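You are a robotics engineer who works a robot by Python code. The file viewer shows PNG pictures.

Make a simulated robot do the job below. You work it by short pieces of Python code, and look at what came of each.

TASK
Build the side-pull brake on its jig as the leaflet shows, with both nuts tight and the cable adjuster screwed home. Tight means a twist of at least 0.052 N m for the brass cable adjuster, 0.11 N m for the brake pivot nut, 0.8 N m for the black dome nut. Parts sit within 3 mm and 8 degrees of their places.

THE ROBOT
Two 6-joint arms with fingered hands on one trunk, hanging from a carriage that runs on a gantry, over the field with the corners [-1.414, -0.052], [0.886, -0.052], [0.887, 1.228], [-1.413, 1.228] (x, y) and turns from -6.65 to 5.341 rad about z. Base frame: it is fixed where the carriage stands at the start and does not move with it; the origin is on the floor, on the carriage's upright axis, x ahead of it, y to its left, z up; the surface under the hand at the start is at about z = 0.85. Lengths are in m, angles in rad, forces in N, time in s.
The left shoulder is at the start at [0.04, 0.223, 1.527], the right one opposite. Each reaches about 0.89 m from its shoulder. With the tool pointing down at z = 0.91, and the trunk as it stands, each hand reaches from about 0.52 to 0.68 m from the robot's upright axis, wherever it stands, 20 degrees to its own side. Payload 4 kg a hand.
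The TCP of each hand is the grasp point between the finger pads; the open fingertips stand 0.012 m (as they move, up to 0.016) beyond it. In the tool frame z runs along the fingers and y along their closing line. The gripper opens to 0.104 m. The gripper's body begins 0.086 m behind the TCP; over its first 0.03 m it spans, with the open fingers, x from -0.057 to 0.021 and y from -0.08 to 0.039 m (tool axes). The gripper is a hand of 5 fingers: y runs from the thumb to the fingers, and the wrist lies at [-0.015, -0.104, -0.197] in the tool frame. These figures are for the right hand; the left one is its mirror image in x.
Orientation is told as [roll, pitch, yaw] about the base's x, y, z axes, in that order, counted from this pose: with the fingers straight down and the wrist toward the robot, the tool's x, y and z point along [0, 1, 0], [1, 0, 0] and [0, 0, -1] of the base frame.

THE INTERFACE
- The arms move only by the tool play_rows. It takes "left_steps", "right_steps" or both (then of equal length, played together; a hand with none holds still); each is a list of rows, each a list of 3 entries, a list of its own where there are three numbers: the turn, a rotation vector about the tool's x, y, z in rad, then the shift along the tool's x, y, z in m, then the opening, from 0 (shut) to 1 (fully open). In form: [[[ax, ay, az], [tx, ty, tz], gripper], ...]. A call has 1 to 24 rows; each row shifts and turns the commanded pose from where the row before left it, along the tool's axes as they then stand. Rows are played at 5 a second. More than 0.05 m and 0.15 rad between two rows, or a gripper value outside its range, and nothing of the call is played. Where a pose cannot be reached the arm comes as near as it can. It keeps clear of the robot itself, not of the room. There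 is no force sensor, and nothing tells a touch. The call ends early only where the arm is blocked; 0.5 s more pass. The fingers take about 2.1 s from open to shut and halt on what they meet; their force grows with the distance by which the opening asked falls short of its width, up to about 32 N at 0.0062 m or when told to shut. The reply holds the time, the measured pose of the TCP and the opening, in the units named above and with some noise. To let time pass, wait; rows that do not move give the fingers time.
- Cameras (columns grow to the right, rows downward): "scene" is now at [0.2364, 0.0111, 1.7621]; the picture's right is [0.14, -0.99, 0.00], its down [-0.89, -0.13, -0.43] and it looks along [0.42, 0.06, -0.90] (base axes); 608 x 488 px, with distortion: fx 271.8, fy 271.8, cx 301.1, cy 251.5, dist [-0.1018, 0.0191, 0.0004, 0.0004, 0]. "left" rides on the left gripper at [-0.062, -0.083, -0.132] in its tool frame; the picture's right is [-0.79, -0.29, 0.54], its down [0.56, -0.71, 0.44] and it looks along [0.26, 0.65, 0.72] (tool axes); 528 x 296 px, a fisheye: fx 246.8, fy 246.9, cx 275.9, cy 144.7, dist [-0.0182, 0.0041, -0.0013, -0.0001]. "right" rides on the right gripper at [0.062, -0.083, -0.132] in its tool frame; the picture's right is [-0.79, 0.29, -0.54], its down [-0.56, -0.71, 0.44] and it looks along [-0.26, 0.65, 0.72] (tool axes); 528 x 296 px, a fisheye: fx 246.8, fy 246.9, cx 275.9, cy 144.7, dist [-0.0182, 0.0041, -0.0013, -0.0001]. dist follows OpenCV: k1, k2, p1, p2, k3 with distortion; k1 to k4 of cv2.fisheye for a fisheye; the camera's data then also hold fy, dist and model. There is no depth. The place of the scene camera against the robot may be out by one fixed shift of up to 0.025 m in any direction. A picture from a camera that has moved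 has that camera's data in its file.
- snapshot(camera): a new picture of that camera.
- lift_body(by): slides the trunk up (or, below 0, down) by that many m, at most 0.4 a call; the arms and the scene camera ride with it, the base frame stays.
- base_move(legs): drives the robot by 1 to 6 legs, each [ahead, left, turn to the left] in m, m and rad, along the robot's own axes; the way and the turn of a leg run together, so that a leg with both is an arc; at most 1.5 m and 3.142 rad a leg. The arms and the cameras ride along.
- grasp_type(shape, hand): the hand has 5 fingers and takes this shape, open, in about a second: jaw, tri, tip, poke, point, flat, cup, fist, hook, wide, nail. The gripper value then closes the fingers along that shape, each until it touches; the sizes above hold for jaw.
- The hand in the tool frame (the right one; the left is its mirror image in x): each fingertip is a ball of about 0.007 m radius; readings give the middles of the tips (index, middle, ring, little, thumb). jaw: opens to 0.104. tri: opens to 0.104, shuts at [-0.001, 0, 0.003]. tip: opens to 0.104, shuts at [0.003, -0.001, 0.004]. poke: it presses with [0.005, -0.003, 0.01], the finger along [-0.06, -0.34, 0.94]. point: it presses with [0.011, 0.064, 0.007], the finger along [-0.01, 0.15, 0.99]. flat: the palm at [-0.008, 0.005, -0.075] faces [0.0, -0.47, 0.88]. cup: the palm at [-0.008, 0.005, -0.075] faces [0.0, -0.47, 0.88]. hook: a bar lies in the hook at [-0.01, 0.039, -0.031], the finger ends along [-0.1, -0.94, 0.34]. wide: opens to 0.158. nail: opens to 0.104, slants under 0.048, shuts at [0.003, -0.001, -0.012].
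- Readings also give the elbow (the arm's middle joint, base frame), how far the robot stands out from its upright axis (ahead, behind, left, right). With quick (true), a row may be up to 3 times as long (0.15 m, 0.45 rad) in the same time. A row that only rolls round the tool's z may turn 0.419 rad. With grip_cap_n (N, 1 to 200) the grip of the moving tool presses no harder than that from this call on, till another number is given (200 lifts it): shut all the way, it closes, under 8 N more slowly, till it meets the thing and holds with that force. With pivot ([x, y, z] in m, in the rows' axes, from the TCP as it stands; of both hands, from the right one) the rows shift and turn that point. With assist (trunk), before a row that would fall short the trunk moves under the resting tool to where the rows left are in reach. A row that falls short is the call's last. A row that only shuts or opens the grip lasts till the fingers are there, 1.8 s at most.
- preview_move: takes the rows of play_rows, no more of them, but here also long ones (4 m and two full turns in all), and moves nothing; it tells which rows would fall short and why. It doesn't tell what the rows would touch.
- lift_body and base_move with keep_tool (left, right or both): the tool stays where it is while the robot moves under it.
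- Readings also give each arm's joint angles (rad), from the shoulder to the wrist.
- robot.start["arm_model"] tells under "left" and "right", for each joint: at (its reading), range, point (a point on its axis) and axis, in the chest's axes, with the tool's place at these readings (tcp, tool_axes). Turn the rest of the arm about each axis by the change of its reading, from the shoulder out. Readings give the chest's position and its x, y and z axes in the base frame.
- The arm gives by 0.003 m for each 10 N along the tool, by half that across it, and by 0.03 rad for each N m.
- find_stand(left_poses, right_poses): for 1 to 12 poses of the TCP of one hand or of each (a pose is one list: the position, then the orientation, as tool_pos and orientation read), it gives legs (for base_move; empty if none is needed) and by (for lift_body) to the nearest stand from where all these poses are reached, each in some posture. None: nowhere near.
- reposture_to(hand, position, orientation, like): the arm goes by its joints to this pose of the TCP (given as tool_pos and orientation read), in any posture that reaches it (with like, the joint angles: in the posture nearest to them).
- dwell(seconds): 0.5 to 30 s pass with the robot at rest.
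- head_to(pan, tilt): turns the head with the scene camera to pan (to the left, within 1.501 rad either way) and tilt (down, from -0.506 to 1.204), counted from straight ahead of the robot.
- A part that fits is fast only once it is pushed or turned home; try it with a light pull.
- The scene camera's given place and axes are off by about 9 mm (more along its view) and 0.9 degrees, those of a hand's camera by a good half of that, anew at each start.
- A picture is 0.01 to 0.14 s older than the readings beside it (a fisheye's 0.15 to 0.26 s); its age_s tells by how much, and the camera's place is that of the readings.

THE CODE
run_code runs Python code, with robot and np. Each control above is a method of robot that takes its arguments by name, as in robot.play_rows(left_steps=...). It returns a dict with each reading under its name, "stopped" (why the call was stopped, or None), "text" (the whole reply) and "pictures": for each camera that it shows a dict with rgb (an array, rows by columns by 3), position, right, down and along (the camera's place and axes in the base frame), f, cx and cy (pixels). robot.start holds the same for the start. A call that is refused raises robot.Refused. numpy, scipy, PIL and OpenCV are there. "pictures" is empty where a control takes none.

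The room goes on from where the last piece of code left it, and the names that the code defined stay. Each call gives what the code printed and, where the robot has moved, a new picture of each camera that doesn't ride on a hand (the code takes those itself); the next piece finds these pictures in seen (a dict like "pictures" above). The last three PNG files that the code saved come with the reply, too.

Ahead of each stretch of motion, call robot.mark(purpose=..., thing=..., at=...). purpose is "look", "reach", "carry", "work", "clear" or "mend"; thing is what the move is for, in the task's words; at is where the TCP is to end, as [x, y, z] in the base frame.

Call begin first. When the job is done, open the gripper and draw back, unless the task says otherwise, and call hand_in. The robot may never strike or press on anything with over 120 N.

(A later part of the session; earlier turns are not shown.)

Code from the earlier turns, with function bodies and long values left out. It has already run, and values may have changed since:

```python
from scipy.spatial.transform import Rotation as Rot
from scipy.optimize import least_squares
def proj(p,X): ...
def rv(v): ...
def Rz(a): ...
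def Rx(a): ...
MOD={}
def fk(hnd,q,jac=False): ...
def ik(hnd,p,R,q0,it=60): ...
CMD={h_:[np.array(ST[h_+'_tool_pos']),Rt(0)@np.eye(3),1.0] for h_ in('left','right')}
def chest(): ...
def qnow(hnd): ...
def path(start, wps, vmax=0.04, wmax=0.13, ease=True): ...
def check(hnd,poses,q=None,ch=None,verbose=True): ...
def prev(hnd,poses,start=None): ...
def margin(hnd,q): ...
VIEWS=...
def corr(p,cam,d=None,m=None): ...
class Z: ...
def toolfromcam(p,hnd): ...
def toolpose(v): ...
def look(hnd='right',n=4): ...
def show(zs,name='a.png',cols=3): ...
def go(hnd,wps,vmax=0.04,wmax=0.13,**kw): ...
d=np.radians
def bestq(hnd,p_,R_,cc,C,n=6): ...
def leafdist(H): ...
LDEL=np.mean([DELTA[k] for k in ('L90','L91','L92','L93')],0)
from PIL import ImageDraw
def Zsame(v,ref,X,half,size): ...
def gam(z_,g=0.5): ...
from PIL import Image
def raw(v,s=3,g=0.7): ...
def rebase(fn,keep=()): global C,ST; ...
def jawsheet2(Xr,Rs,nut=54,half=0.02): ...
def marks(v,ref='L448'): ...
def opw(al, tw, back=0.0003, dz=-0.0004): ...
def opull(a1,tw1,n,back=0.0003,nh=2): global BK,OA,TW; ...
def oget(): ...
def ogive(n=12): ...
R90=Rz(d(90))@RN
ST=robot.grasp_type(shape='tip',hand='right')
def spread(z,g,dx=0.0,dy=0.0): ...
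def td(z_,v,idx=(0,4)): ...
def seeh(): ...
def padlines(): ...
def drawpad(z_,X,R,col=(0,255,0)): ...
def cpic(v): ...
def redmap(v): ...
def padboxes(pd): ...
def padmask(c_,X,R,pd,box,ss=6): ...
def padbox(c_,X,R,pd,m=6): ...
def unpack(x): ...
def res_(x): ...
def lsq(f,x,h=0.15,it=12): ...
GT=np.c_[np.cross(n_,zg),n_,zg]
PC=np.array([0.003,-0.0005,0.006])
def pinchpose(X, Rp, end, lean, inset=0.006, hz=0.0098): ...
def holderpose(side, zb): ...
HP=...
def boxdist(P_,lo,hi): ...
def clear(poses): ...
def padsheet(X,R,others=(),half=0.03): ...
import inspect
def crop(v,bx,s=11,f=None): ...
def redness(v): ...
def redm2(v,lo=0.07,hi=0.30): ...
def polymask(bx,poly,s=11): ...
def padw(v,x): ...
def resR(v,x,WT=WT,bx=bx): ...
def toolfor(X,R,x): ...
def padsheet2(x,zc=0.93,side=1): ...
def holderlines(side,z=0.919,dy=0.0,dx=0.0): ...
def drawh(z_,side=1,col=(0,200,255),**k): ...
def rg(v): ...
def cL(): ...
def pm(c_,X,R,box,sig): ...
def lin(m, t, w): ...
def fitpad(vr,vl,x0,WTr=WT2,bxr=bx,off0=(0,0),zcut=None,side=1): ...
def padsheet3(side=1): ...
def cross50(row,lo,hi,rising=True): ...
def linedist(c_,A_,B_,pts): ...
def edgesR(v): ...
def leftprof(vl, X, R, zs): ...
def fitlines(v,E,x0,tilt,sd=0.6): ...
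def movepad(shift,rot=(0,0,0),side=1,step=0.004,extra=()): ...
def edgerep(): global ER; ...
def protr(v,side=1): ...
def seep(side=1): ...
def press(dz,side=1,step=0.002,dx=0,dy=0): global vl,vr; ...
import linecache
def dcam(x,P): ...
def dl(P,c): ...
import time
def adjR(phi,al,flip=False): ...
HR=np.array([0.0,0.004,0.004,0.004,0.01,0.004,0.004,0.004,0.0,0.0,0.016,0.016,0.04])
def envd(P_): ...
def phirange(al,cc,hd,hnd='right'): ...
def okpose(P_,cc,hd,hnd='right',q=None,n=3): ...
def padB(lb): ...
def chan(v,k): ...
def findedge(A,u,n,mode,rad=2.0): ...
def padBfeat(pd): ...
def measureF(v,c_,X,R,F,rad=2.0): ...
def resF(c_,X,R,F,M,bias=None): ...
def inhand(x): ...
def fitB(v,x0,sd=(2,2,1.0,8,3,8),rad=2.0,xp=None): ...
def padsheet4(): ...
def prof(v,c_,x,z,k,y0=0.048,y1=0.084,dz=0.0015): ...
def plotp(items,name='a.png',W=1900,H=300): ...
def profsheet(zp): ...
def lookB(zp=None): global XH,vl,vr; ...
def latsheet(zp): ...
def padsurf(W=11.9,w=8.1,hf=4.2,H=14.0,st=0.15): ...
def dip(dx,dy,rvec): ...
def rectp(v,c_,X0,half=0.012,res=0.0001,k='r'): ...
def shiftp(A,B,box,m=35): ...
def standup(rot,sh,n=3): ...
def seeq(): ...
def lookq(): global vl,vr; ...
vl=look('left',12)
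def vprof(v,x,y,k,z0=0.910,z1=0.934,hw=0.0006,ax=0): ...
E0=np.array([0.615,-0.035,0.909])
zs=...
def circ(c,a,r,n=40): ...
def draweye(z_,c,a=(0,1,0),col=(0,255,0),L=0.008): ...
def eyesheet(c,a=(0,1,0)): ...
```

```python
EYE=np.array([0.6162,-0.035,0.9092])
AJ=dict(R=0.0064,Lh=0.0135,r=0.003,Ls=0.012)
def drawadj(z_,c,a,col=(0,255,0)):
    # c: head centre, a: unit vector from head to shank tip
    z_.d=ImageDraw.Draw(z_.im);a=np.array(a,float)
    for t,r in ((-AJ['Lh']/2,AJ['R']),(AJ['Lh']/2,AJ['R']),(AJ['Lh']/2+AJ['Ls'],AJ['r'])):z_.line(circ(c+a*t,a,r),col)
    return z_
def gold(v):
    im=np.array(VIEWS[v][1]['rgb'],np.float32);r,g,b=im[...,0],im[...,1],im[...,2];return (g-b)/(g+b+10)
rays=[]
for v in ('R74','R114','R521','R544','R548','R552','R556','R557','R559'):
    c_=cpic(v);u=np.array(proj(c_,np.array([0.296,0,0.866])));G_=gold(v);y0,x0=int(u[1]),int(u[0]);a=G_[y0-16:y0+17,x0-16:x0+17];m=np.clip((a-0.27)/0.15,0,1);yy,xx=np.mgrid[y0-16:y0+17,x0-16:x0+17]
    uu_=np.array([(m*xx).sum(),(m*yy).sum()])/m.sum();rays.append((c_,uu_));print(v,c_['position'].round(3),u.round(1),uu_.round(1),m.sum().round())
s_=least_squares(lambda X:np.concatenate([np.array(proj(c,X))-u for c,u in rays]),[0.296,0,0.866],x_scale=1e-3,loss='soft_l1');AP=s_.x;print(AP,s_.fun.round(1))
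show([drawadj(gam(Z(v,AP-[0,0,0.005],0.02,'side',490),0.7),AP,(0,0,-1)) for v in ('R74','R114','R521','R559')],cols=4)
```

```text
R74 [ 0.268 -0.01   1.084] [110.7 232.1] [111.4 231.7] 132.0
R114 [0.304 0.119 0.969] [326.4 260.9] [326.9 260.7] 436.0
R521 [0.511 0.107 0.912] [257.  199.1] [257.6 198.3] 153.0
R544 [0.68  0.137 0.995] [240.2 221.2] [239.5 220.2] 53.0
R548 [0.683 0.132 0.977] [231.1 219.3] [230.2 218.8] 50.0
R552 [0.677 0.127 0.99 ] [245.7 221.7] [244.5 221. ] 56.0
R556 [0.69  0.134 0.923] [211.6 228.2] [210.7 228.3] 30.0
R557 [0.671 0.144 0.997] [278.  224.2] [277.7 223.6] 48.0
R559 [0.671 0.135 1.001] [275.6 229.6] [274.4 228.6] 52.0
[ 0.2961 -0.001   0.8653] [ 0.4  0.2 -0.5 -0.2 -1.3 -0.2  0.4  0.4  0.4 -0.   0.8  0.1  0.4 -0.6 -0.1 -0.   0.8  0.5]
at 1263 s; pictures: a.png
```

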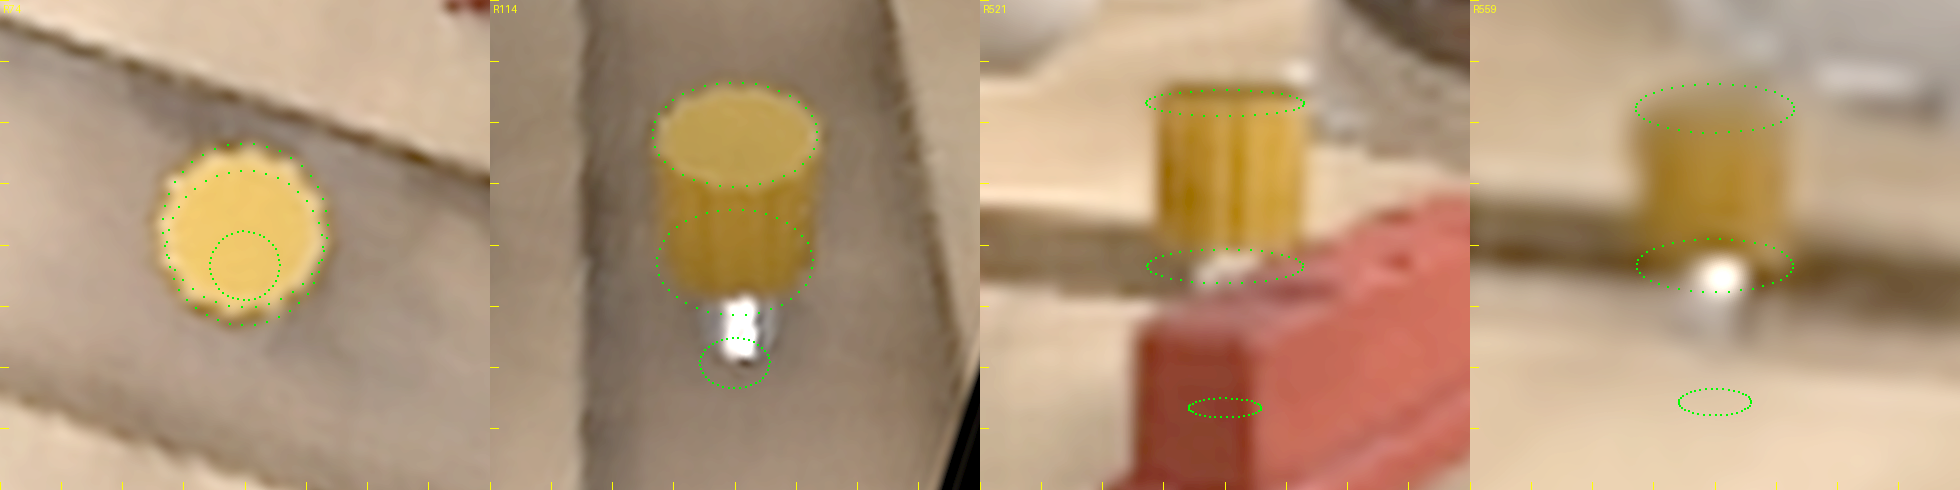

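```python
AJ.update(R=0.0063,Lh=0.012,Ls=0.012);AP=np.array([0.2961,-0.001,0.866])
def cyld(P_,c,r,top):return np.hypot(np.maximum(0,np.linalg.norm(P_[:,:2]-c,axis=1)-r),np.maximum(0,P_[:,2]-top))
def pickd(P_):
    o=[boxdist(P_,[-1,-0.4,0.5],[0.75,0.115,0.847]),boxdist(P_,[0.305,-0.14,0.5],[0.475,0.105,0.857]),boxdist(P_,[0.1,-0.14,0.5],[0.28,0.105,0.857]),cyld(P_,[0.2,0.05],0.04,0.882),cyld(P_,[0.235,-0.04],0.05,0.875),boxdist(P_,[0.485,-0.06,0.5],[0.64,0.093,0.93])]
    o+=[cyld(P_,c,0.005,0.871) for c in ((0.449,0.006),(0.404,0.006),(0.449,0.0635),(0.394,0.064),(0.345,0.06),(0.355,-0.055),(0.31,0.06))]
    return np.minimum.reduce(o)
HP2=np.r_[HP,[[0.005,-0.025,-0.018],[0.006,0.025,-0.012],[0.02,-0.05,-0.075]]];HR2=np.r_[HR,0.009,0.009,0.004]
def pickR(psi,al):return Rz(d(psi))@Rx(d(al-90))@R90@GT.T
for al in (25,30,35):
    print(al,[(ps,int(1000*(pickd(AP-pickR(ps,al)@PC+HP2@pickR(ps,al).T)-HR2)[1:].min())) for ps in range(-120,61,15)])
R=pickR(-30,30);print((AP-R@PC+HP2@R.T).round(3),(pickd(AP-R@PC+HP2@R.T)-HR2).round(3))
show([gam(Z(v,[0.28,0.03,0.856],0.11,'top',660),0.7) for v in ('R74','R114','R539')],cols=3)
```

```text
25 [(-120, -30), (-105, -30), (-90, -16), (-75, -11), (-60, 1), (-45, -3), (-30, 3), (-15, 1), (0, 1), (15, -4), (30, -16), (45, -16), (60, -16)]
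30 [(-120, -16), (-105, -16), (-90, -14), (-75, -5), (-60, 2), (-45, -2), (-30, 5), (-15, 3), (0, 3), (15, -4), (30, -13), (45, -14), (60, -13)]
35 [(-120, -16), (-105, -16), (-90, -6), (-75, 5), (-60, 3), (-45, 0), (-30, 7), (-15, 5), (0, 5), (15, 0), (30, -5), (45, -9), (60, -9)]
[[ 0.292 -0.008  0.865]
 [ 0.348  0.018  0.881]
 [ 0.372  0.045  0.901]
 [ 0.288  0.064  0.871]
 [ 0.3    0.129  0.891]
 [ 0.337 -0.002  0.911]
 [ 0.326  0.001  0.933]
 [ 0.316  0.005  0.954]
 [ 0.297  0.044  0.957]
 [ 0.289  0.095  0.972]
 [ 0.307  0.17   0.865]
 [ 0.306  0.197  0.858]
 [ 0.277  0.209  0.955]
 [ 0.286  0.032  0.87 ]
 [ 0.325  0.001  0.879]
 [ 0.293  0.094  0.879]] [0.015 0.02  0.034 0.012 0.032 0.05  0.072 0.086 0.087 0.107 0.042 0.067 0.103 0.005 0.013 0.021]
at 1263 s; pictures: a.png
```

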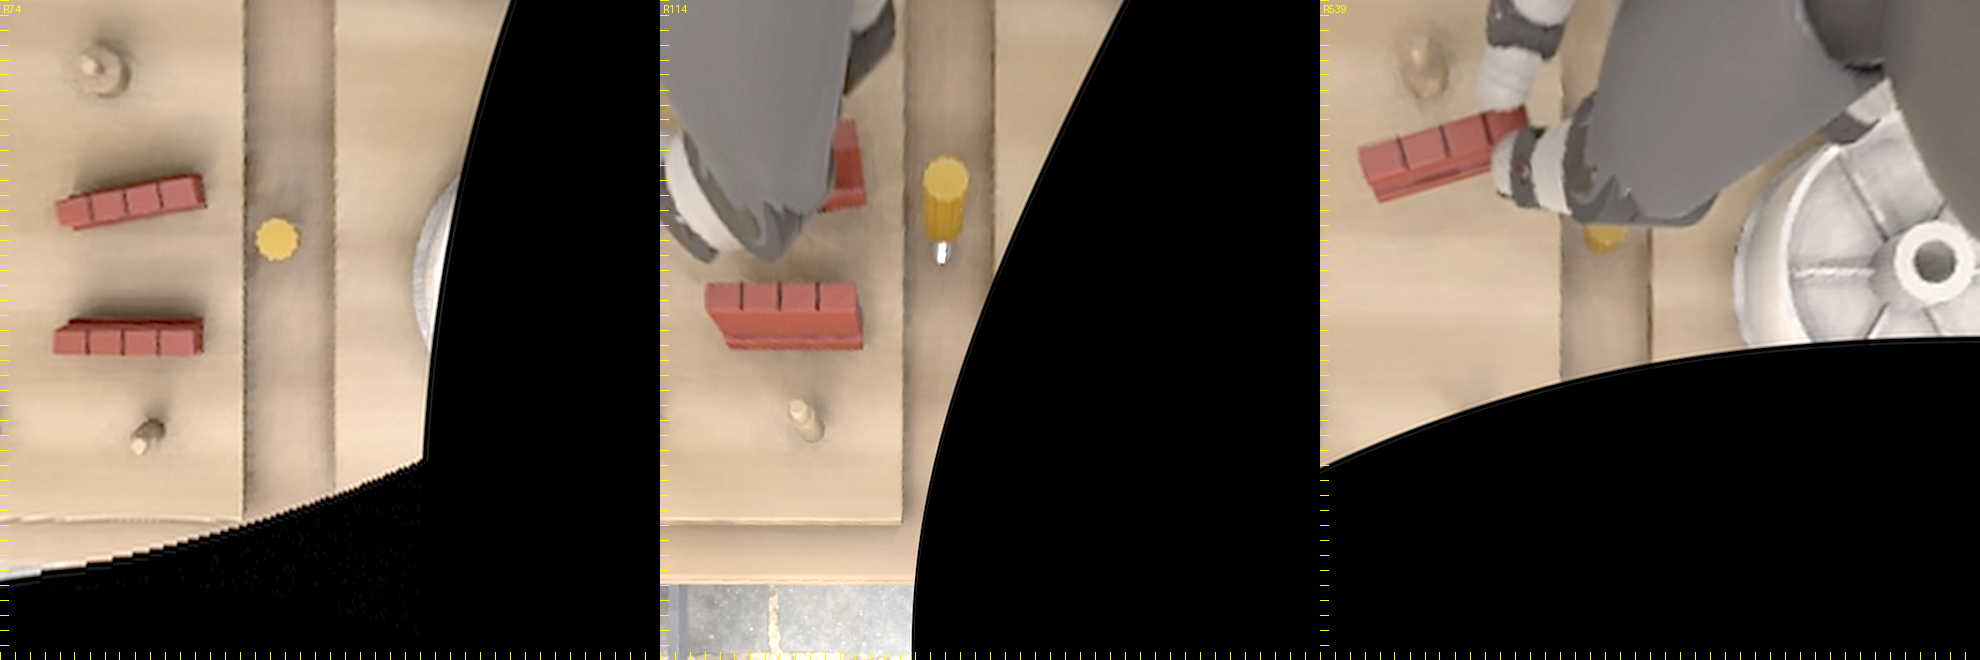

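```python
HEADC=np.array([0.6162,-0.052,0.9092])
t0=time.time();out=[]
for hd in (-0.4,-0.6,-0.8,-1.0,-1.2):
    for r_ in (0.3,0.375,0.45):
        for lat in (0.2,0.275,0.35):
            xy=(HEADC-Rz(hd)@np.array([r_,-lat,0]))[:2]
            if xy[0]>0.886:continue
            pl=[]
            for z in (1.40,1.44,1.48,1.52):
                o=phirange(25,np.r_[xy,z],hd);o2=phirange(36,np.r_[xy,z],hd)
                if o and o2 and min(o[1],70)-max(o[0],-50)>=110:pl.append((z,o,o2))
            if not pl:continue
            pk_=[]
            for ps in (-30,-15,0):
                for z in (1.28,1.34,1.40,1.46,1.52):
                    R=pickR(ps,36);m,q=okpose([(AP-R@PC+[0,0,0.03],R),(AP-R@PC,R)],np.r_[xy,z],hd,n=2)
                    if m>0.1:pk_.append((ps,z,round(float(m),2)))
            print(hd,xy.round(2),pl,'\n     pick',pk_)
print(time.time()-t0)
```

```text
-0.4 [0.45 0.32] [(1.52, [-50, 80], [-30, 80])] 
     pick [(-30, 1.52, 0.16), (-15, 1.52, 0.17), (0, 1.52, 0.15)]
-0.4 [0.48 0.39] [(1.52, [-50, 80], [-30, 80])] 
     pick [(-30, 1.52, 0.21), (-15, 1.52, 0.17), (0, 1.52, 0.16)]
-0.4 [0.35 0.28] [(1.48, [-50, 70], [-30, 70]), (1.52, [-50, 70], [-30, 70])] 
     pick [(0, 1.52, 0.21)]
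-0.4 [0.38 0.35] [(1.48, [-50, 70], [-30, 70]), (1.52, [-50, 70], [-30, 60])] 
     pick [(-30, 1.46, 0.13), (-30, 1.52, 0.15), (-15, 1.52, 0.25), (0, 1.52, 0.21)]
-0.4 [0.41 0.42] [(1.48, [-50, 70], [-30, 70])] 
     pick [(-30, 1.46, 0.16), (-30, 1.52, 0.3), (-15, 1.52, 0.25), (0, 1.52, 0.22)]
-0.4 [0.28 0.31] [(1.44, [-50, 60], [-30, 60]), (1.48, [-50, 60], [-30, 60])] 
     pick [(0, 1.46, 0.16), (0, 1.52, 0.2)]
-0.4 [0.31 0.38] [(1.44, [-50, 60], [-30, 60]), (1.48, [-50, 60], [-30, 50])] 
     pick [(-30, 1.46, 0.11), (-30, 1.52, 0.13), (-15, 1.4, 0.1), (-15, 1.46, 0.22), (-15, 1.52, 0.25), (0, 1.46, 0.16), (0, 1.52, 0.31)]
-0.4 [0.34 0.45] [(1.4, [-50, 70], [-30, 60]), (1.44, [-50, 60], [-30, 60])] 
     pick [(-30, 1.34, 0.1), (-30, 1.4, 0.2), (-30, 1.46, 0.31), (-30, 1.52, 0.3), (-15, 1.46, 0.22), (-15, 1.52, 0.36), (0, 1.46, 0.16), (0, 1.52, 0.31)]
-0.6 [0.52 0.34] [(1.48, [-50, 60], [-30, 50]), (1.52, [-50, 80], [-30, 80])] 
     pick [(-30, 1.52, 0.2), (-15, 1.52, 0.17), (0, 1.52, 0.13)]
-0.6 [0.57 0.41] [(1.48, [-50, 80], [-30, 60]), (1.52, [-40, 80], [-30, 80])] 
     pick [(-30, 1.52, 0.21), (-15, 1.52, 0.2), (0, 1.52, 0.14)]
-0.6 [0.46 0.39] [(1.48, [-50, 70], [-30, 70]), (1.52, [-50, 70], [-30, 60])] 
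     pick [(-30, 1.46, 0.14), (-30, 1.52, 0.29), (-15, 1.52, 0.25), (0, 1.52, 0.18)]
-0.6 [0.5  0.45] [(1.48, [-50, 70], [-30, 70])] 
     pick [(-30, 1.46, 0.14), (-30, 1.52, 0.3), (-15, 1.52, 0.26), (0, 1.52, 0.19)]
-0.6 [0.36 0.37] [(1.44, [-50, 60], [-30, 60]), (1.48, [-50, 60], [-30, 50])] 
     pick [(-30, 1.4, 0.13), (-30, 1.46, 0.16), (-30, 1.52, 0.18), (-15, 1.46, 0.22), (-15, 1.52, 0.3), (0, 1.46, 0.17), (0, 1.52, 0.17)]
-0.6 [0.4  0.43] [(1.44, [-50, 60], [-30, 60]), (1.48, [-50, 60], [-30, 50])] 
     pick [(-30, 1.4, 0.17), (-30, 1.46, 0.28), (-30, 1.52, 0.34), (-15, 1.46, 0.21), (-15, 1.52, 0.36), (0, 1.46, 0.17), (0, 1.52, 0.22)]
-0.6 [0.44 0.49] [(1.4, [-50, 70], [-30, 60]), (1.44, [-50, 60], [-30, 50])] 
     pick [(-30, 1.4, 0.14), (-30, 1.46, 0.28), (-30, 1.52, 0.42), (-15, 1.46, 0.21), (-15, 1.52, 0.37), (0, 1.46, 0.17), (0, 1.52, 0.22)]
-0.8 [0.6  0.35] [(1.48, [-50, 70], [-30, 50]), (1.52, [-50, 80], [-30, 80])] 
     pick [(-30, 1.52, 0.22), (-15, 1.52, 0.22)]
-0.8 [0.66 0.41] [(1.48, [-50, 80], [-30, 60]), (1.52, [-40, 80], [-30, 80])] 
     pick [(-30, 1.52, 0.25), (-15, 1.52, 0.2)]
-0.8 [0.55 0.41] [(1.48, [-50, 80], [-30, 70]), (1.52, [-40, 70], [-30, 60])] 
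     pick [(-30, 1.46, 0.15), (-30, 1.52, 0.31), (-15, 1.46, 0.11), (-15, 1.52, 0.28), (0, 1.46, 0.1)]
-0.8 [0.61 0.46] [(1.44, [-50, 80], [-30, 50]), (1.48, [-40, 70], [-30, 70])] 
     pick [(-30, 1.46, 0.15), (-30, 1.52, 0.34), (-15, 1.46, 0.13), (-15, 1.52, 0.24), (0, 1.46, 0.15)]
-0.8 [0.45 0.41] [(1.4, [-50, 70], [-30, 40]), (1.44, [-50, 60], [-30, 60]), (1.48, [-50, 60], [-30, 50])] 
     pick [(-30, 1.4, 0.18), (-30, 1.46, 0.3), (-30, 1.52, 0.39), (-15, 1.4, 0.11), (-15, 1.46, 0.24), (-15, 1.52, 0.3), (0, 1.46, 0.21)]
-0.8 [0.5  0.46] [(1.4, [-50, 70], [-30, 40]), (1.44, [-50, 60], [-30, 60])] 
     pick [(-30, 1.4, 0.15), (-30, 1.46, 0.29), (-30, 1.52, 0.43), (-15, 1.46, 0.24), (-15, 1.52, 0.31), (0, 1.46, 0.22)]
-0.8 [0.55 0.51] [(1.4, [-50, 70], [-30, 60])] 
     pick [(-30, 1.4, 0.12), (-30, 1.46, 0.29), (-30, 1.52, 0.46), (-15, 1.46, 0.25), (-15, 1.52, 0.25), (0, 1.46, 0.18)]
-1.0 [0.75 0.39] [(1.48, [-40, 80], [-30, 80])] 
     pick [(-30, 1.46, 0.12), (-30, 1.52, 0.24), (-15, 1.46, 0.17)]
-1.0 [0.64 0.41] [(1.44, [-50, 60], [-30, 30]), (1.48, [-40, 80], [-30, 70])] 
     pick [(-30, 1.46, 0.19), (-30, 1.52, 0.36), (-15, 1.46, 0.18), (0, 1.52, 0.45)]
-1.0 [0.71 0.45] [(1.44, [-40, 80], [-30, 40])] 
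     pick [(-30, 1.46, 0.22), (-30, 1.52, 0.26), (-15, 1.46, 0.2)]
-1.0 [0.6  0.48] [(1.4, [-50, 70], [-30, 30]), (1.44, [-40, 70], [-30, 60])] 
     pick [(-30, 1.4, 0.17), (-30, 1.46, 0.34), (-30, 1.52, 0.37), (-15, 1.4, 0.11), (-15, 1.46, 0.27), (0, 1.4, 0.11), (0, 1.52, 0.57)]
-1.0 [0.67 0.52] [(1.4, [-40, 70], [-30, 70])] 
     pick [(-30, 1.4, 0.15), (-30, 1.46, 0.37), (-30, 1.52, 0.23), (-15, 1.4, 0.13), (-15, 1.46, 0.15), (-15, 1.52, 0.61), (0, 1.4, 0.13), (0, 1.46, 0.45)]
-1.2 [0.71 0.47] [(1.4, [-40, 80], [-30, 20])] 
     pick [(-30, 1.4, 0.26), (-30, 1.46, 0.26), (-15, 1.4, 0.21), (-15, 1.52, 0.56), (0, 1.46, 0.61)]
26.514312028884888
at 1263 s; pictures: none, as the robot has not moved
```

```python
raw(vl,2).save('raw.png')
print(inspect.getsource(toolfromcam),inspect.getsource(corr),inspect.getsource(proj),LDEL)
pl,Rl=toolpose('L448');c_=cL();LC=Rl.T@(c_['position']-pl);LA=Rl.T@np.c_[c_['right'],c_['down'],c_['along']];print(LC,LA)
print(ST['text'])
```

```text
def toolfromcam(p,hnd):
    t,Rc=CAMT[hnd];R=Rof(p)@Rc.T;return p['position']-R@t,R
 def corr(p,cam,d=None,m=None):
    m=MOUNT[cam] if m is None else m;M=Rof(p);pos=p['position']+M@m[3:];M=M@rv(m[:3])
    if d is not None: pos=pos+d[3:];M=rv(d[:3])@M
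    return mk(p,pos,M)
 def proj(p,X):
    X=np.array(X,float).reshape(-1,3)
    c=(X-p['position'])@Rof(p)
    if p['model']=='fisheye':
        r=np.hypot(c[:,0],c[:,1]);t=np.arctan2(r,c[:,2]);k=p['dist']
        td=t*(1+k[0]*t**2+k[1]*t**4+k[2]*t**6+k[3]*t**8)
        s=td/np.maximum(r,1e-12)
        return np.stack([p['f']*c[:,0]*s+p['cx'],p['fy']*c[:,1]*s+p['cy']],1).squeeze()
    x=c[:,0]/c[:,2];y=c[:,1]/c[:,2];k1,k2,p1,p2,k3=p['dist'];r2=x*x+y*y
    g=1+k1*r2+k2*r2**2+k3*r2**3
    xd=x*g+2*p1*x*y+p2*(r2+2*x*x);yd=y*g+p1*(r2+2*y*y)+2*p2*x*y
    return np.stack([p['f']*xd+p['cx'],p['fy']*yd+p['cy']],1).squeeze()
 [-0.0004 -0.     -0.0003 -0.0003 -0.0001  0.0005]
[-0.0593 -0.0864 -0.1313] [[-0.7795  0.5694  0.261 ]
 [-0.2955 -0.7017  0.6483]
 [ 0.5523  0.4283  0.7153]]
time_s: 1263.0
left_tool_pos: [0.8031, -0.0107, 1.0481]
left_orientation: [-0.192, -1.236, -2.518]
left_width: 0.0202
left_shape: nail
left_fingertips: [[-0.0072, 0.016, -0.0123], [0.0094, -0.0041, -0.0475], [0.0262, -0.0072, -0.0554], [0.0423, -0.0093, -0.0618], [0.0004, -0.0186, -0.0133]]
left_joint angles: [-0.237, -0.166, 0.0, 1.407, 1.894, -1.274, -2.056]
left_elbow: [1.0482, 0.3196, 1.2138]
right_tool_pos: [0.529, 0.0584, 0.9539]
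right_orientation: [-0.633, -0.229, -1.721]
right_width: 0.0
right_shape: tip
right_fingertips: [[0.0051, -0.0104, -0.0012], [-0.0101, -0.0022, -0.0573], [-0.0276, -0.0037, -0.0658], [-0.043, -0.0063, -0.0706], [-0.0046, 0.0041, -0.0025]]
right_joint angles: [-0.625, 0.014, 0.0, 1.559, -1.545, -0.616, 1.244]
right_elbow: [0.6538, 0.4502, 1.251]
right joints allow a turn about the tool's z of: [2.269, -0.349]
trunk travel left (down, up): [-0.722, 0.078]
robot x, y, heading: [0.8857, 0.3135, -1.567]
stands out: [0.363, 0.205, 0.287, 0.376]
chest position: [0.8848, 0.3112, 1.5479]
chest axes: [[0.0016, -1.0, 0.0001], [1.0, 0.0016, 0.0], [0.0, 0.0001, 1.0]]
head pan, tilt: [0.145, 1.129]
at 1263 s; pictures: raw.png
```

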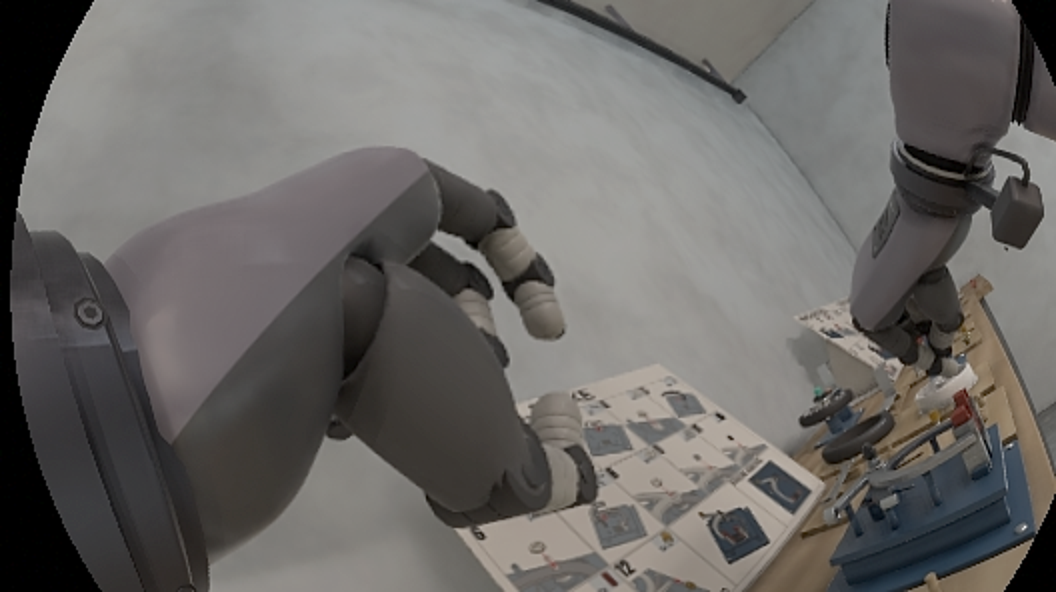

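```python
HPL=HP2*[-1,1,1]
def armpts(hnd,q,cc,Cc):
    P_=cc+fk(hnd,q,True)[3]@Cc.T;return np.r_[np.linspace(P_[1],P_[2],5),np.linspace(P_[2],P_[4],6)]
def rightsweep(cc,hd):
    Cc=Rz(hd);S=[];Rr=[]
    for al,rg_ in ((25,range(-45,76,15)),(36,range(-30,61,15))):
        q=bestq('right',HEADC-adjR(0,al)@PC,adjR(0,al),cc,Cc,2)[0]
        for ph in rg_:
            R=adjR(ph,al);p=HEADC-R@PC;q,e=ik('right',Cc.T@(p-cc),Cc.T@R,q,60)
            S+=[p+HP2@R.T,armpts('right',q,cc,Cc)];Rr+=[HR2+0.004,np.full(11,0.05)]
    return np.concatenate(S),np.concatenate(Rr)
def tabled(P_):
    l1,l2=leafdist(P_)
    return np.minimum.reduce([l1,l2,boxdist(P_,[-1,-0.4,0.5],[1.6,0.115,0.875]),boxdist(P_,[0.485,-0.06,0.5],[0.64,0.093,0.935])])
def searchleft(cc,hd,N=6000,seed=0):
    rng=np.random.default_rng(seed);Cc=Rz(hd);S,Rr=rightsweep(cc,hd);out=[];T_=np.array([0.6162,-0.042,0.9092])
    for i in range(N):
        az,el,ds=d(rng.uniform(25,65)),d(rng.uniform(0,25)),rng.uniform(0.15,0.28);cp=T_+ds*np.array([np.sin(az)*np.cos(el),np.cos(az)*np.cos(el),np.sin(el)])
        u,v=(rng.uniform(325,470),rng.uniform(40,255)) if rng.random()<0.8 else (rng.uniform(150,400),rng.uniform(25,50))
        a=np.array([u-275.9,v-144.7])/246.8;t=np.linalg.norm(a);dt=LA@np.r_[a/t*np.sin(t),np.cos(t)];dw=(T_-cp)/ds
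        ax=np.cross(dt,dw);R=rv(dw*rng.uniform(-np.pi,np.pi))@rv(ax/np.linalg.norm(ax)*np.arccos(dt@dw));p=cp-R@LC;H=p+HPL@R.T
        e1=(tabled(H)-HR2).min()
        if e1<0.025:continue
        e2=(np.linalg.norm(H[:,None]-S[None],axis=2)-HR2[:,None]-Rr[None]).min()
        if e2<0.04:continue
        if np.linalg.norm(H[12]-(cc+Cc@[0.04,0.223,0]))>0.66:continue
        q,e,m=bestq('left',p,R,cc,Cc,2)
        if e>1e-3 or m<0.15 or q[2]<0.4:continue
        A=armpts('left',q,cc,Cc);e3=(np.linalg.norm(A[:,None]-S[None],axis=2)-0.05-Rr[None]).min()
        if e3<0.04:continue
        out.append((round(ds,3),round(np.degrees(az)),round(np.degrees(el)),round(u),round(v),round(e1,3),round(e2,3),round(e3,3),round(m,2),p,R,q))
    return sorted(out,key=lambda a:a[0])
t0=time.time();OBSL={}
for cc,hd in (((0.60,0.35,1.52),-0.8),((0.66,0.38,1.51),-0.9),((0.73,0.38,1.50),-1.0)):
    o=searchleft(np.array(cc),hd);OBSL[hd]=o;print(cc,hd,len(o),phirange(25,np.array(cc),hd),phirange(36,np.array(cc),hd))
    for a in o[:7]:print('  ',[float(x) for x in a[:9]],a[9].round(3),a[11].round(2))
print(time.time()-t0)
```

```text
(0.6, 0.35, 1.52) -0.8 0 [-50, 70] [-30, 80]
(0.66, 0.38, 1.51) -0.9 0 [-40, 80] [-30, 80]
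(0.73, 0.38, 1.5) -1.0 0 [-40, 80] [-30, 80]
36.23409056663513
at 1263 s; pictures: none, as the robot has not moved
```

```python
def searchleft2(cc,hd,N=40000,seed=0):
    rng=np.random.default_rng(seed);Cc=Rz(hd);S,Rr=rightsweep(cc,hd);T_=np.array([0.6162,-0.042,0.9092]);r_=MOD['left']['rng']
    def ev(q):
        p,R,J,P_=fk('left',q,True);p=cc+Cc@p;R=Cc@R;cp=p+R@LC;w=T_-cp;ds=np.linalg.norm(w);c3=LA.T@R.T@w/ds;t=np.arccos(c3[2]);u,v=np.array([275.9,144.7])+246.8*t*c3[:2]/np.linalg.norm(c3[:2])
        az,el=np.degrees(np.arctan2(-w[0],-w[1])),np.degrees(np.arcsin(-w[2]/ds));H=p+HPL@R.T;P_=cc+P_@Cc.T;A=np.r_[np.linspace(P_[1],P_[2],5),np.linspace(P_[2],P_[4],6)]
        e1=(tabled(H)-HR2).min();e2=(np.linalg.norm(np.r_[H,A][:,None]-S[None],axis=2)-np.r_[HR2,np.full(11,0.05)][:,None]-Rr[None]).min();m=margin('left',q)
        pen=lambda x:max(0,x)
        cost=ds+0.003*pen(el-12)+0.003*pen(-el)+0.003*pen(abs(az-50)-15)+0.01*(pen(330-u)+pen(u-470)+pen(35-v)+pen(v-260))+20*pen(0.025-e1)+20*pen(0.04-e2)+3*pen(0.15-m)+3*pen(0.45-q[2])
        return cost,(round(ds,3),round(az),round(el),round(u),round(v),round(e1,3),round(e2,3),round(m,2)),p,R
    from scipy.optimize import minimize
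    st=[np.array([rng.uniform(-0.5,0.8),rng.uniform(-0.15,0.4),rng.uniform(0.5,1.8),rng.uniform(-2.6,2.6),rng.uniform(-1.8,1.8),rng.uniform(-2.8,2.8)]) for _ in range(1500)]
    st.sort(key=lambda q:ev(q)[0]);out=[]
    for q in st[:14]:
        s_=minimize(lambda q:ev(q)[0],q,method='Nelder-Mead',options=dict(maxfev=700,xatol=1e-2,fatol=1e-3));out.append((s_.fun,)+ev(s_.x)[1:]+(s_.x,))
    return sorted(out,key=lambda a:a[0])
t0=time.time()
for cc,hd in (((0.60,0.35,1.52),-0.8),((0.73,0.38,1.50),-1.0)):
    o=searchleft2(np.array(cc),hd);OBSL[hd]=o;print(cc,hd)
    for a in o[:6]:print('  ',round(a[0],3),[float(x) for x in a[1]],a[2].round(3),a[4].round(2))
print(time.time()-t0)
```

```text
(0.6, 0.35, 1.52) -0.8
   0.34 [0.34, 50.0, 2.0, 470.0, 36.0, 0.058, 0.107, 0.16] [0.818 0.097 1.056] [ 0.03 -0.03  1.01  2.07 -1.85  2.82]
   0.361 [0.349, 35.0, 16.0, 430.0, 37.0, 0.025, 0.207, 0.15] [0.759 0.182 0.851] [-0.22 -0.04  1.09 -2.19  1.    2.64]
   0.364 [0.364, 41.0, 12.0, 469.0, 68.0, 0.086, 0.238, 0.15] [0.717 0.233 0.881] [-0.19  0.01  1.   -2.23  1.39 -2.85]
   0.372 [0.372, 35.0, 9.0, 461.0, 36.0, 0.15, 0.132, 0.15] [0.742 0.178 1.085] [-0.43 -0.04  1.62  1.94 -1.7   2.51]
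   0.382 [0.382, 54.0, 12.0, 470.0, 99.0, 0.053, 0.227, 0.19] [0.787 0.205 0.89 ] [ 0.07  0.05  0.77 -2.31  1.53 -2.81]
   0.391 [0.391, 41.0, 0.0, 452.0, 82.0, 0.122, 0.251, 0.15] [0.706 0.246 0.94 ] [-0.12 -0.04  0.99  1.29 -1.86  1.14]
(0.73, 0.38, 1.5) -1.0
   0.397 [0.397, 49.0, 0.0, 470.0, 145.0, 0.06, 0.141, 0.15] [0.897 0.061 0.969] [-0.02 -0.04  0.99  2.15 -1.44 -2.43]
   0.402 [0.402, 58.0, 2.0, 470.0, 36.0, 0.048, 0.15, 0.15] [0.877 0.115 1.061] [-0.11 -0.04  1.25  2.06 -1.84  2.76]
   0.404 [0.404, 48.0, 0.0, 467.0, 105.0, 0.075, 0.146, 0.16] [0.898 0.079 0.987] [-0.16 -0.03  1.22  2.14 -1.39 -2.68]
   0.415 [0.415, 55.0, 0.0, 428.0, 35.0, 0.072, 0.152, 0.15] [0.89  0.101 1.03 ] [-0.19 -0.03  1.32  2.06 -1.59  2.85]
   0.425 [0.425, 50.0, 11.0, 464.0, 256.0, 0.026, 0.193, 0.15] [0.927 0.069 0.931] [-0.2  -0.04  1.27  2.02 -0.86 -1.17]
   0.429 [0.429, 63.0, 0.0, 376.0, 35.0, 0.025, 0.163, 0.15] [0.869 0.131 1.017] [-0.05 -0.04  1.11  1.8  -1.86  2.  ]
6.334641695022583
at 1263 s; pictures: none, as the robot has not moved
```

```python
from scipy.optimize import minimize
def leftopt(cc,hd,starts):
    Cc=Rz(hd);S,Rr=rightsweep(cc,hd);T_=np.array([0.6162,-0.042,0.9092]);pen=lambda x:max(0,x)
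    def ev(q):
        p,R,J,P_=fk('left',q,True);p=cc+Cc@p;R=Cc@R;cp=p+R@LC;w=T_-cp;ds=np.linalg.norm(w);c3=LA.T@R.T@w/ds;t=np.arccos(c3[2]);u,v=np.array([275.9,144.7])+246.8*t*c3[:2]/np.linalg.norm(c3[:2])
        az,el=np.degrees(np.arctan2(-w[0],-w[1])),np.degrees(np.arcsin(-w[2]/ds));H=p+HPL@R.T;P_=cc+P_@Cc.T;A=np.r_[np.linspace(P_[1],P_[2],5),np.linspace(P_[2],P_[4],6)]
        e1=(tabled(H)-HR2).min();e2=(np.linalg.norm(np.r_[H,A][:,None]-S[None],axis=2)-np.r_[HR2,np.full(11,0.05)][:,None]-Rr[None]).min();m=margin('left',q)
        cost=ds+0.003*pen(el-14)+0.003*pen(4-el)+0.003*pen(abs(az-55)-13)+0.01*(pen(330-u)+pen(u-460)+pen(45-v)+pen(v-250))+20*pen(0.035-e1)+20*pen(0.05-e2)+3*pen(0.05-m)+3*pen(0.45-q[2])
        return cost,[float(x) for x in (round(ds,3),round(az),round(el),round(u),round(v),round(e1,3),round(e2,3),round(m,2))],p,R
    out=[]
    for q in starts:
        for k in range(2):s_=minimize(lambda q:ev(q)[0],q,method='Nelder-Mead',options=dict(maxfev=900,xatol=5e-3,fatol=5e-4));q=s_.x
        out.append((s_.fun,)+ev(s_.x)[1:]+(s_.x,))
    return min(out,key=lambda a:a[0])
ql=qnow('left');STANDS={}
for cc,hd in (((0.45,0.32,1.52),-0.4),((0.52,0.34,1.52),-0.6),((0.42,0.33,1.51),-0.6),((0.56,0.35,1.52),-0.7),((0.60,0.35,1.52),-0.8),((0.53,0.36,1.52),-0.8),((0.64,0.37,1.52),-0.9),((0.62,0.39,1.50),-1.0),((0.70,0.38,1.51),-1.0)):
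    cc=np.array(cc);R=pickR(-30,36);m,q=okpose([(AP-R@PC+[0,0,0.03],R),(AP-R@PC,R)],cc,hd,n=2)
    o=leftopt(cc,hd,[ql,np.array([0,-0.1,1.0,2.1,-1.5,-2.7]),np.array([0.2,-0.1,0.8,2.1,-1.3,-2.3])]);STANDS[(tuple(cc),hd)]=o
    print(cc,hd,phirange(25,cc,hd),phirange(36,cc,hd),'pick',round(float(m),2),q.round(2),'\n    left',o[1],o[2].round(3),o[4].round(2))
```

```text
[0.45 0.32 1.52] -0.4 [-50, 80] [-30, 80] pick 0.17 [-0.85 -0.02  1.05 -2.15 -1.15  2.01] 
    left [0.307, 32.0, 4.0, 459.0, 45.0, 0.072, 0.088, 0.05] [0.83  0.065 0.971] [ 0.22 -0.14  0.84  1.81 -1.26 -2.56]
[0.52 0.34 1.52] -0.6 [-50, 80] [-30, 80] pick 0.2 [-0.86  0.15  1.05 -2.24 -1.06  2.11] 
    left [0.299, 42.0, 4.0, 460.0, 45.0, 0.054, 0.067, 0.05] [0.843 0.017 0.965] [ 0.2  -0.14  0.87  1.81 -1.22 -2.51]
[0.42 0.33 1.51] -0.6 [-50, 70] [-30, 70] pick 0.2 [-0.81  0.01  1.21 -2.24 -0.97  1.87] 
    left [0.243, 23.0, 3.0, 458.0, 52.0, 0.065, 0.05, 0.05] [0.76  0.043 1.007] [-0.   -0.11  1.14  2.07 -1.21 -2.95]
[0.56 0.35 1.52] -0.7 [-50, 80] [-30, 80] pick 0.2 [-0.85  0.24  1.03 -2.29 -1.02  2.17] 
    left [0.3, 42.0, 3.0, 460.0, 102.0, 0.056, 0.057, 0.07] [0.821 0.018 0.968] [ 0.19 -0.12  0.8   1.89 -1.34 -2.48]
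[0.6  0.35 1.52] -0.8 [-50, 70] [-30, 80] pick 0.22 [-0.84  0.32  1.01 -2.36 -1.    2.25] 
    left [0.279, 39.0, 4.0, 460.0, 150.0, 0.036, 0.058, 0.05] [0.801 0.007 0.944] [ 0.14 -0.14  0.72  2.01 -1.26 -2.27]
[0.53 0.36 1.52] -0.8 [-50, 50] [-30, 70] pick 0.27 [-0.79  0.25  1.13 -2.33 -0.9   2.09] 
    left [0.262, 38.0, 4.0, 443.0, 86.0, 0.035, 0.05, 0.08] [ 0.797 -0.004  0.931] [ 0.18 -0.11  0.82  1.88 -1.09 -2.32]
[0.64 0.37 1.52] -0.9 [-40, 80] [-30, 80] pick 0.26 [-0.79  0.43  0.97 -2.43 -0.95  2.34] 
    left [0.289, 41.0, 7.0, 460.0, 200.0, 0.037, 0.06, 0.05] [0.806 0.005 0.95 ] [ 0.17 -0.14  0.62  2.12 -1.25 -2.12]
[0.62 0.39 1.5 ] -1.0 [-40, 40] [-30, 70] pick 0.29 [-0.77  0.49  1.16 -2.41 -0.78  2.25] 
    left [0.27, 42.0, 4.0, 460.0, 167.0, 0.036, 0.053, 0.08] [ 0.797 -0.009  0.936] [ 0.16 -0.11  0.74  2.15 -1.16 -2.17]
[0.7  0.38 1.51] -1.0 [-40, 80] [-30, 80] pick 0.29 [-0.75  0.56  0.92 -2.51 -0.93  2.48] 
    left [0.316, 49.0, 4.0, 460.0, 204.0, 0.038, 0.052, 0.05] [0.82  0.01  0.984] [ 0.18 -0.14  0.68  2.08 -1.48 -2.34]
at 1263 s; pictures: none, as the robot has not moved
```

```python
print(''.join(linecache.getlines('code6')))
b0=np.array(ST['robot x, y, heading']);b1=np.array([0.58,0.352,-0.75]);th=b1[2]-b0[2];D=(Rz(b0[2]).T@np.r_[b1[:2]-b0[:2],0])[:2]
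V_=np.array([[np.sin(th),-(1-np.cos(th))],[1-np.cos(th),np.sin(th)]])/th;leg=np.linalg.solve(V_,D);print(D,leg,th)
def baseat(t):
    a=th*t+1e-9;Vt=np.array([[np.sin(a),-(1-np.cos(a))],[1-np.cos(a),np.sin(a)]])/a;return b0[:2]+(Rz(b0[2])@np.r_[Vt@leg*t,0])[:2],b0[2]+a
Rpk=pickR(-30,36);ppk=AP+[0,0,0.001]-Rpk@PC
p0,R0_=CMD['right'][0].copy(),CMD['right'][1].copy();print(np.degrees(np.linalg.norm(Rot.from_matrix(R0_.T@Rpk).as_rotvec())),ppk)
for pH,RH in ((p0+[0,0,0.03],R0_),(ppk+[0.0,0.01,0.07],Rpk),(ppk+[0.0,0.01,0.045],Rpk)):
    q=qnow('right');c0,C0=chest();w=check('right',path(CMD['right'],[(pH,RH,0.2)],0.03,0.1),verbose=False);q=w[3];o=[round(float(w[0]),4),round(float(w[1]),2)]
    for t in np.linspace(0.125,1,8):
        xy,hd=baseat(t);q,e=ik('right',Rz(hd).T@(pH-np.r_[xy,c0[2]]),Rz(hd).T@RH,q);o.append((round(float(e),3),round(float(margin('right',q)),2),round(float(q[2]),2)))
    print(o,q.round(2))
```

```text
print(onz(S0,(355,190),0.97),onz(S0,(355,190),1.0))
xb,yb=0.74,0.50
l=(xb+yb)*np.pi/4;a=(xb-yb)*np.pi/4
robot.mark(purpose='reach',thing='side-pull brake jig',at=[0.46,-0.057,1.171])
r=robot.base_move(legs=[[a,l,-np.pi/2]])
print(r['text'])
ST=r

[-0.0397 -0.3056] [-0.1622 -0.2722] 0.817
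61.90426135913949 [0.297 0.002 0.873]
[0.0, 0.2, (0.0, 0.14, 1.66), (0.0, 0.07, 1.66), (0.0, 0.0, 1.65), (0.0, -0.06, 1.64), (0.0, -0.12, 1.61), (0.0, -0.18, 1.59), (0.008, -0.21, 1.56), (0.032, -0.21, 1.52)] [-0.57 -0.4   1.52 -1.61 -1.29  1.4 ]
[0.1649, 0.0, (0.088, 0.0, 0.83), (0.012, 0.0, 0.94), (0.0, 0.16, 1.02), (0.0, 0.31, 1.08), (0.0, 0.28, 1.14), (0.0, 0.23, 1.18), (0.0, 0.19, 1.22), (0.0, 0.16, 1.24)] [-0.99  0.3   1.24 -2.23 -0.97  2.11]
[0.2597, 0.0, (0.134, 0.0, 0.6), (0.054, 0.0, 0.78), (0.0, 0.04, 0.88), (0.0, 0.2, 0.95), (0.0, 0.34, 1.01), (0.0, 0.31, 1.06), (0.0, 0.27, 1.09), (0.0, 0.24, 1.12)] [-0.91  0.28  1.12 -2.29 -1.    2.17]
at 1263 s; pictures: none, as the robot has not moved
```

```python
pH=p0+[0,0.01,0.045]
for hnd,(p_,R_),HPx in (('right',(pH+[0.004,-0.003,0.005],R0_),HP2),('left',(CMD['left'][0],CMD['left'][1]),HPL)):
    Hh=p_+HPx@R_.T;loc_=(Hh-np.r_[b0[:2],0])@Rz(b0[2]);o=[]
    for t in np.linspace(0,1,9):
        xy,hd=baseat(t);W_=np.r_[xy,0]+loc_@Rz(hd).T-[0,0,0.028*(t==1)];o.append(round(float((tabled(W_)-HR2).min()),3))
    print(hnd,o,W_[0].round(3))
```

```text
right [0.052, 0.052, 0.052, 0.052, 0.052, 0.052, 0.052, 0.052, 0.031] [ 0.51  -0.081  0.959]
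left [0.079, 0.087, 0.096, 0.103, 0.113, 0.121, 0.128, 0.135, 0.116] [0.753 0.058 1.013]
at 1263 s; pictures: none, as the robot has not moved
```

```python
robot.mark(purpose='reach',thing='brass cable adjuster',at=list(ppk))
go('right',[(p0+[0,0.012,0.052],None,0.22,0.02)],quiet=True,grip_cap_n=6)
rebase(lambda:robot.base_move(legs=[[float(leg[0]),float(leg[1]),float(th)]]))
rebase(lambda:robot.lift_body(by=1.52-chest()[0][2]))
print(ST['text'])
```

```text
None [-0.3077  0.0388  0.0003] 0.8164006870384128
right t 1266.8 cmd [ 0.5041 -0.0734  0.9996] meas-cmd mm [ 7.5 -0.1  5.9] rot mrad [-6. -6.  4.] w 0.0221 chest z 1.5482 stopped None
left t 1266.8 cmd [0.7527 0.0702 1.0457] meas-cmd mm [ 4.6 -0.3  3.4] rot mrad [ 5.  8. 11.] w 0.0202 chest z 1.5482 stopped None
None [ 0.0007 -0.0008 -0.0276] 0.0004240213277051755
right t 1267.8 cmd [ 0.505  -0.0743  0.972 ] meas-cmd mm [ 5.  -0.1  5.3] rot mrad [-4. -8.  5.] w 0.0221 chest z 1.5206 stopped None
left t 1267.8 cmd [0.7536 0.0695 1.0181] meas-cmd mm [3.6 0.3 1.6] rot mrad [ 5.  8. 11.] w 0.0202 chest z 1.5206 stopped None
time_s: 1267.8
left_tool_pos: [0.7572, 0.0698, 1.0197]
left_orientation: [-0.194, -1.236, -1.7]
left_width: 0.0202
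left_shape: nail
left_fingertips: [[-0.0072, 0.016, -0.0123], [0.0094, -0.0041, -0.0475], [0.0262, -0.0072, -0.0554], [0.0423, -0.0093, -0.0618], [0.0004, -0.0186, -0.0133]]
left_joint angles: [-0.236, -0.166, 0.0, 1.405, 1.895, -1.274, -2.058]
left_elbow: [0.6851, 0.479, 1.1825]
right_tool_pos: [0.51, -0.0744, 0.9773]
right_orientation: [-0.632, -0.229, -0.905]
right_width: 0.0221
right_shape: tip
right_fingertips: [[0.0077, 0.0163, 0.0046], [-0.0106, -0.0032, -0.0463], [-0.0262, -0.0063, -0.0551], [-0.0417, -0.0097, -0.0623], [0.0008, -0.0195, 0.0026]]
right_joint angles: [-0.726, -0.016, 0.0, 1.78, -1.405, -0.625, 1.038]
right_elbow: [0.308, 0.3036, 1.2459]
trunk travel left (down, up): [-0.693, 0.107]
robot x, y, heading: [0.5781, 0.3513, -0.753]
stands out: [0.363, 0.233, 0.287, 0.378]
chest position: [0.5778, 0.3492, 1.5206]
chest axes: [[0.7301, -0.6834, 0.0], [0.6834, 0.7301, 0.0], [0.0, 0.0, 1.0]]
head pan, tilt: [0.145, 1.129]
at 1268 s; pictures: scene
```

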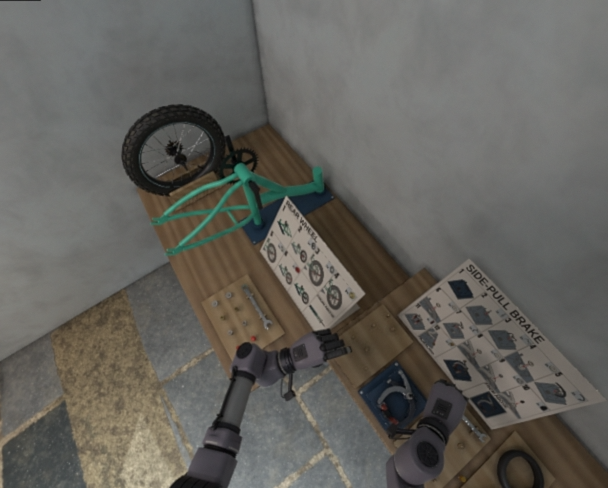

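```python
c0,C0=chest();hd0=np.arctan2(C0[1,0],C0[0,0])
print(phirange(25,c0,hd0),phirange(36,c0,hd0))
o=leftopt(c0,hd0,[qnow('left'),np.array([0.17,-0.12,0.75,2.0,-1.3,-2.3])]);print(o[1],o[2],o[4].round(2))
PLo,RLo=o[2]-[0.0035,0,0.002],o[3]
pL=path(CMD['left'],[(PLo,RLo,0.2)],0.012,0.06);print(len(pL),check('left',pL,verbose=False),[round(float((tabled(p+HPL@R.T)-HR2).min()),3) for p,R,g in pL])
B_=np.array([0.004,-0.002,0.0045])
p0,R0_=CMD['right'][0].copy(),CMD['right'][1].copy();aa=Rot.from_matrix(R0_.T@Rpk).as_rotvec()
pR=path(CMD['right'],[(np.array([0.36,-0.005,0.945]),R0_@rv(0.7*aa),0.22),(ppk-B_+[0.002,0.004,0.028],Rpk,0.22,0.02)],0.03,0.1)
print(len(pR),check('right',pR,verbose=False),[round(float((pickd(p+B_+HP2@R.T)-HR2).min()),3) for p,R,g in pR])
n=len(pR);pL=path(CMD['left'],[(PLo,RLo,0.2)],np.linalg.norm(PLo-CMD['left'][0])/n*1.001,1);print(len(pL));print(prev('right',pR),prev('left',pL))
```

```text
[-50, 80] [-30, 80]
[0.285, 42.0, 4.0, 460.0, 110.0, 0.035, 0.054, 0.05] [0.8138 0.0031 0.9519] [ 0.16 -0.14  0.81  1.89 -1.25 -2.35]
10 (np.float64(8.324339797911373e-06), np.float64(0.024866796348559206), np.float64(0.09268545152716112), array([ 0.1624, -0.143 ,  0.7964,  1.8881, -1.2486, -2.3645])) [0.11, 0.103, 0.097, 0.09, 0.08, 0.071, 0.062, 0.053, 0.044, 0.034]
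11 (np.float64(2.1116824308469076e-06), np.float64(0.13635204235690512), np.float64(0.17492277772220532), array([-0.9291,  0.2919,  1.1501, -2.2778, -0.9873,  2.1547])) [0.034, 0.04, 0.041, 0.049, 0.059, 0.075, 0.067, 0.059, 0.047, 0.038, 0.027]
11
every row is in reach every row is in reach
at 1268 s; pictures: scene
```

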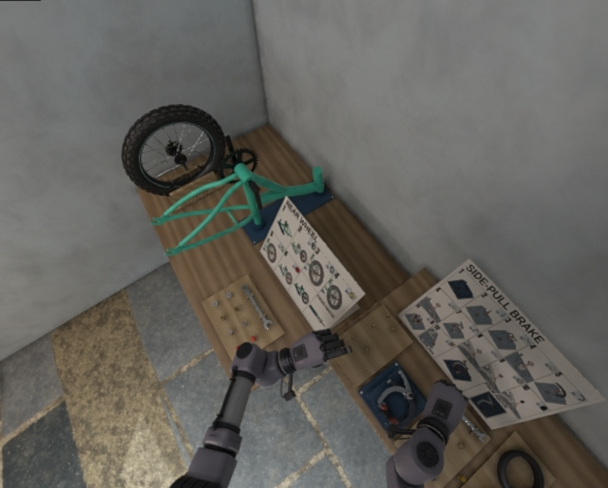

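```python
vl=look('left',4)
Sx=seen['scene'];Sx=dict(Sx);print(Sx.keys())
crn=np.array([[0.846,-0.072,0.985],[0.846,0.006,0.85],[1.1,0.006,0.85],[1.1,-0.072,0.985],[0.846,-0.072,0.985]])
def overlay(p,s,box,lines,pts=()):
    I_=Image.fromarray(np.clip(np.array(p['rgb'],float)*1.3,0,255).astype(np.uint8)).crop(box).resize(((box[2]-box[0])*s,(box[3]-box[1])*s),Image.BICUBIC);D_=ImageDraw.Draw(I_)
    for l_ in lines:
        P_=np.concatenate([np.linspace(a,b,10) for a,b in zip(l_[:-1],l_[1:])]);D_.line([tuple((u-box[:2]+0.5)*s) for u in np.array(proj(p,P_))],fill=(0,255,0))
    for P_ in pts:
        u=(np.array(proj(p,P_))-box[:2]+0.5)*s;D_.ellipse([u[0]-3,u[1]-3,u[0]+3,u[1]+3],outline=(255,0,0))
    return I_
Hf=PLo+[0.0035,0,0.002]+HPL@RLo.T;print(Hf.round(3))
try:overlay(Sx,4,(180,180,440,430),[crn],Hf).save('a.png')
except Exception as e:print(e)
overlay(cpic(vl),3,(0,0,528,296),[crn],Hf[:9]).save('b.png')
```

```text
dict_keys(['position', 'right', 'down', 'along', 'f', 'cx', 'cy', 'fy', 'dist', 'model', 'age_s', 'rgb'])
[[ 0.81  -0.009  0.946]
 [ 0.796  0.026  0.998]
 [ 0.802  0.057  1.024]
 [ 0.818  0.063  0.935]
 [ 0.83   0.129  0.945]
 [ 0.827  0.006  1.006]
 [ 0.853  0.01   1.007]
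 [ 0.875  0.014  1.008]
 [ 0.888  0.05   0.988]
 [ 0.905  0.101  0.981]
 [ 0.804  0.169  0.932]
 [ 0.799  0.196  0.924]
 [ 0.897  0.21   0.946]
 [ 0.818  0.03   0.937]
 [ 0.807  0.005  0.979]
 [ 0.823  0.094  0.939]]
at 1268 s; pictures: a.png, b.png
```

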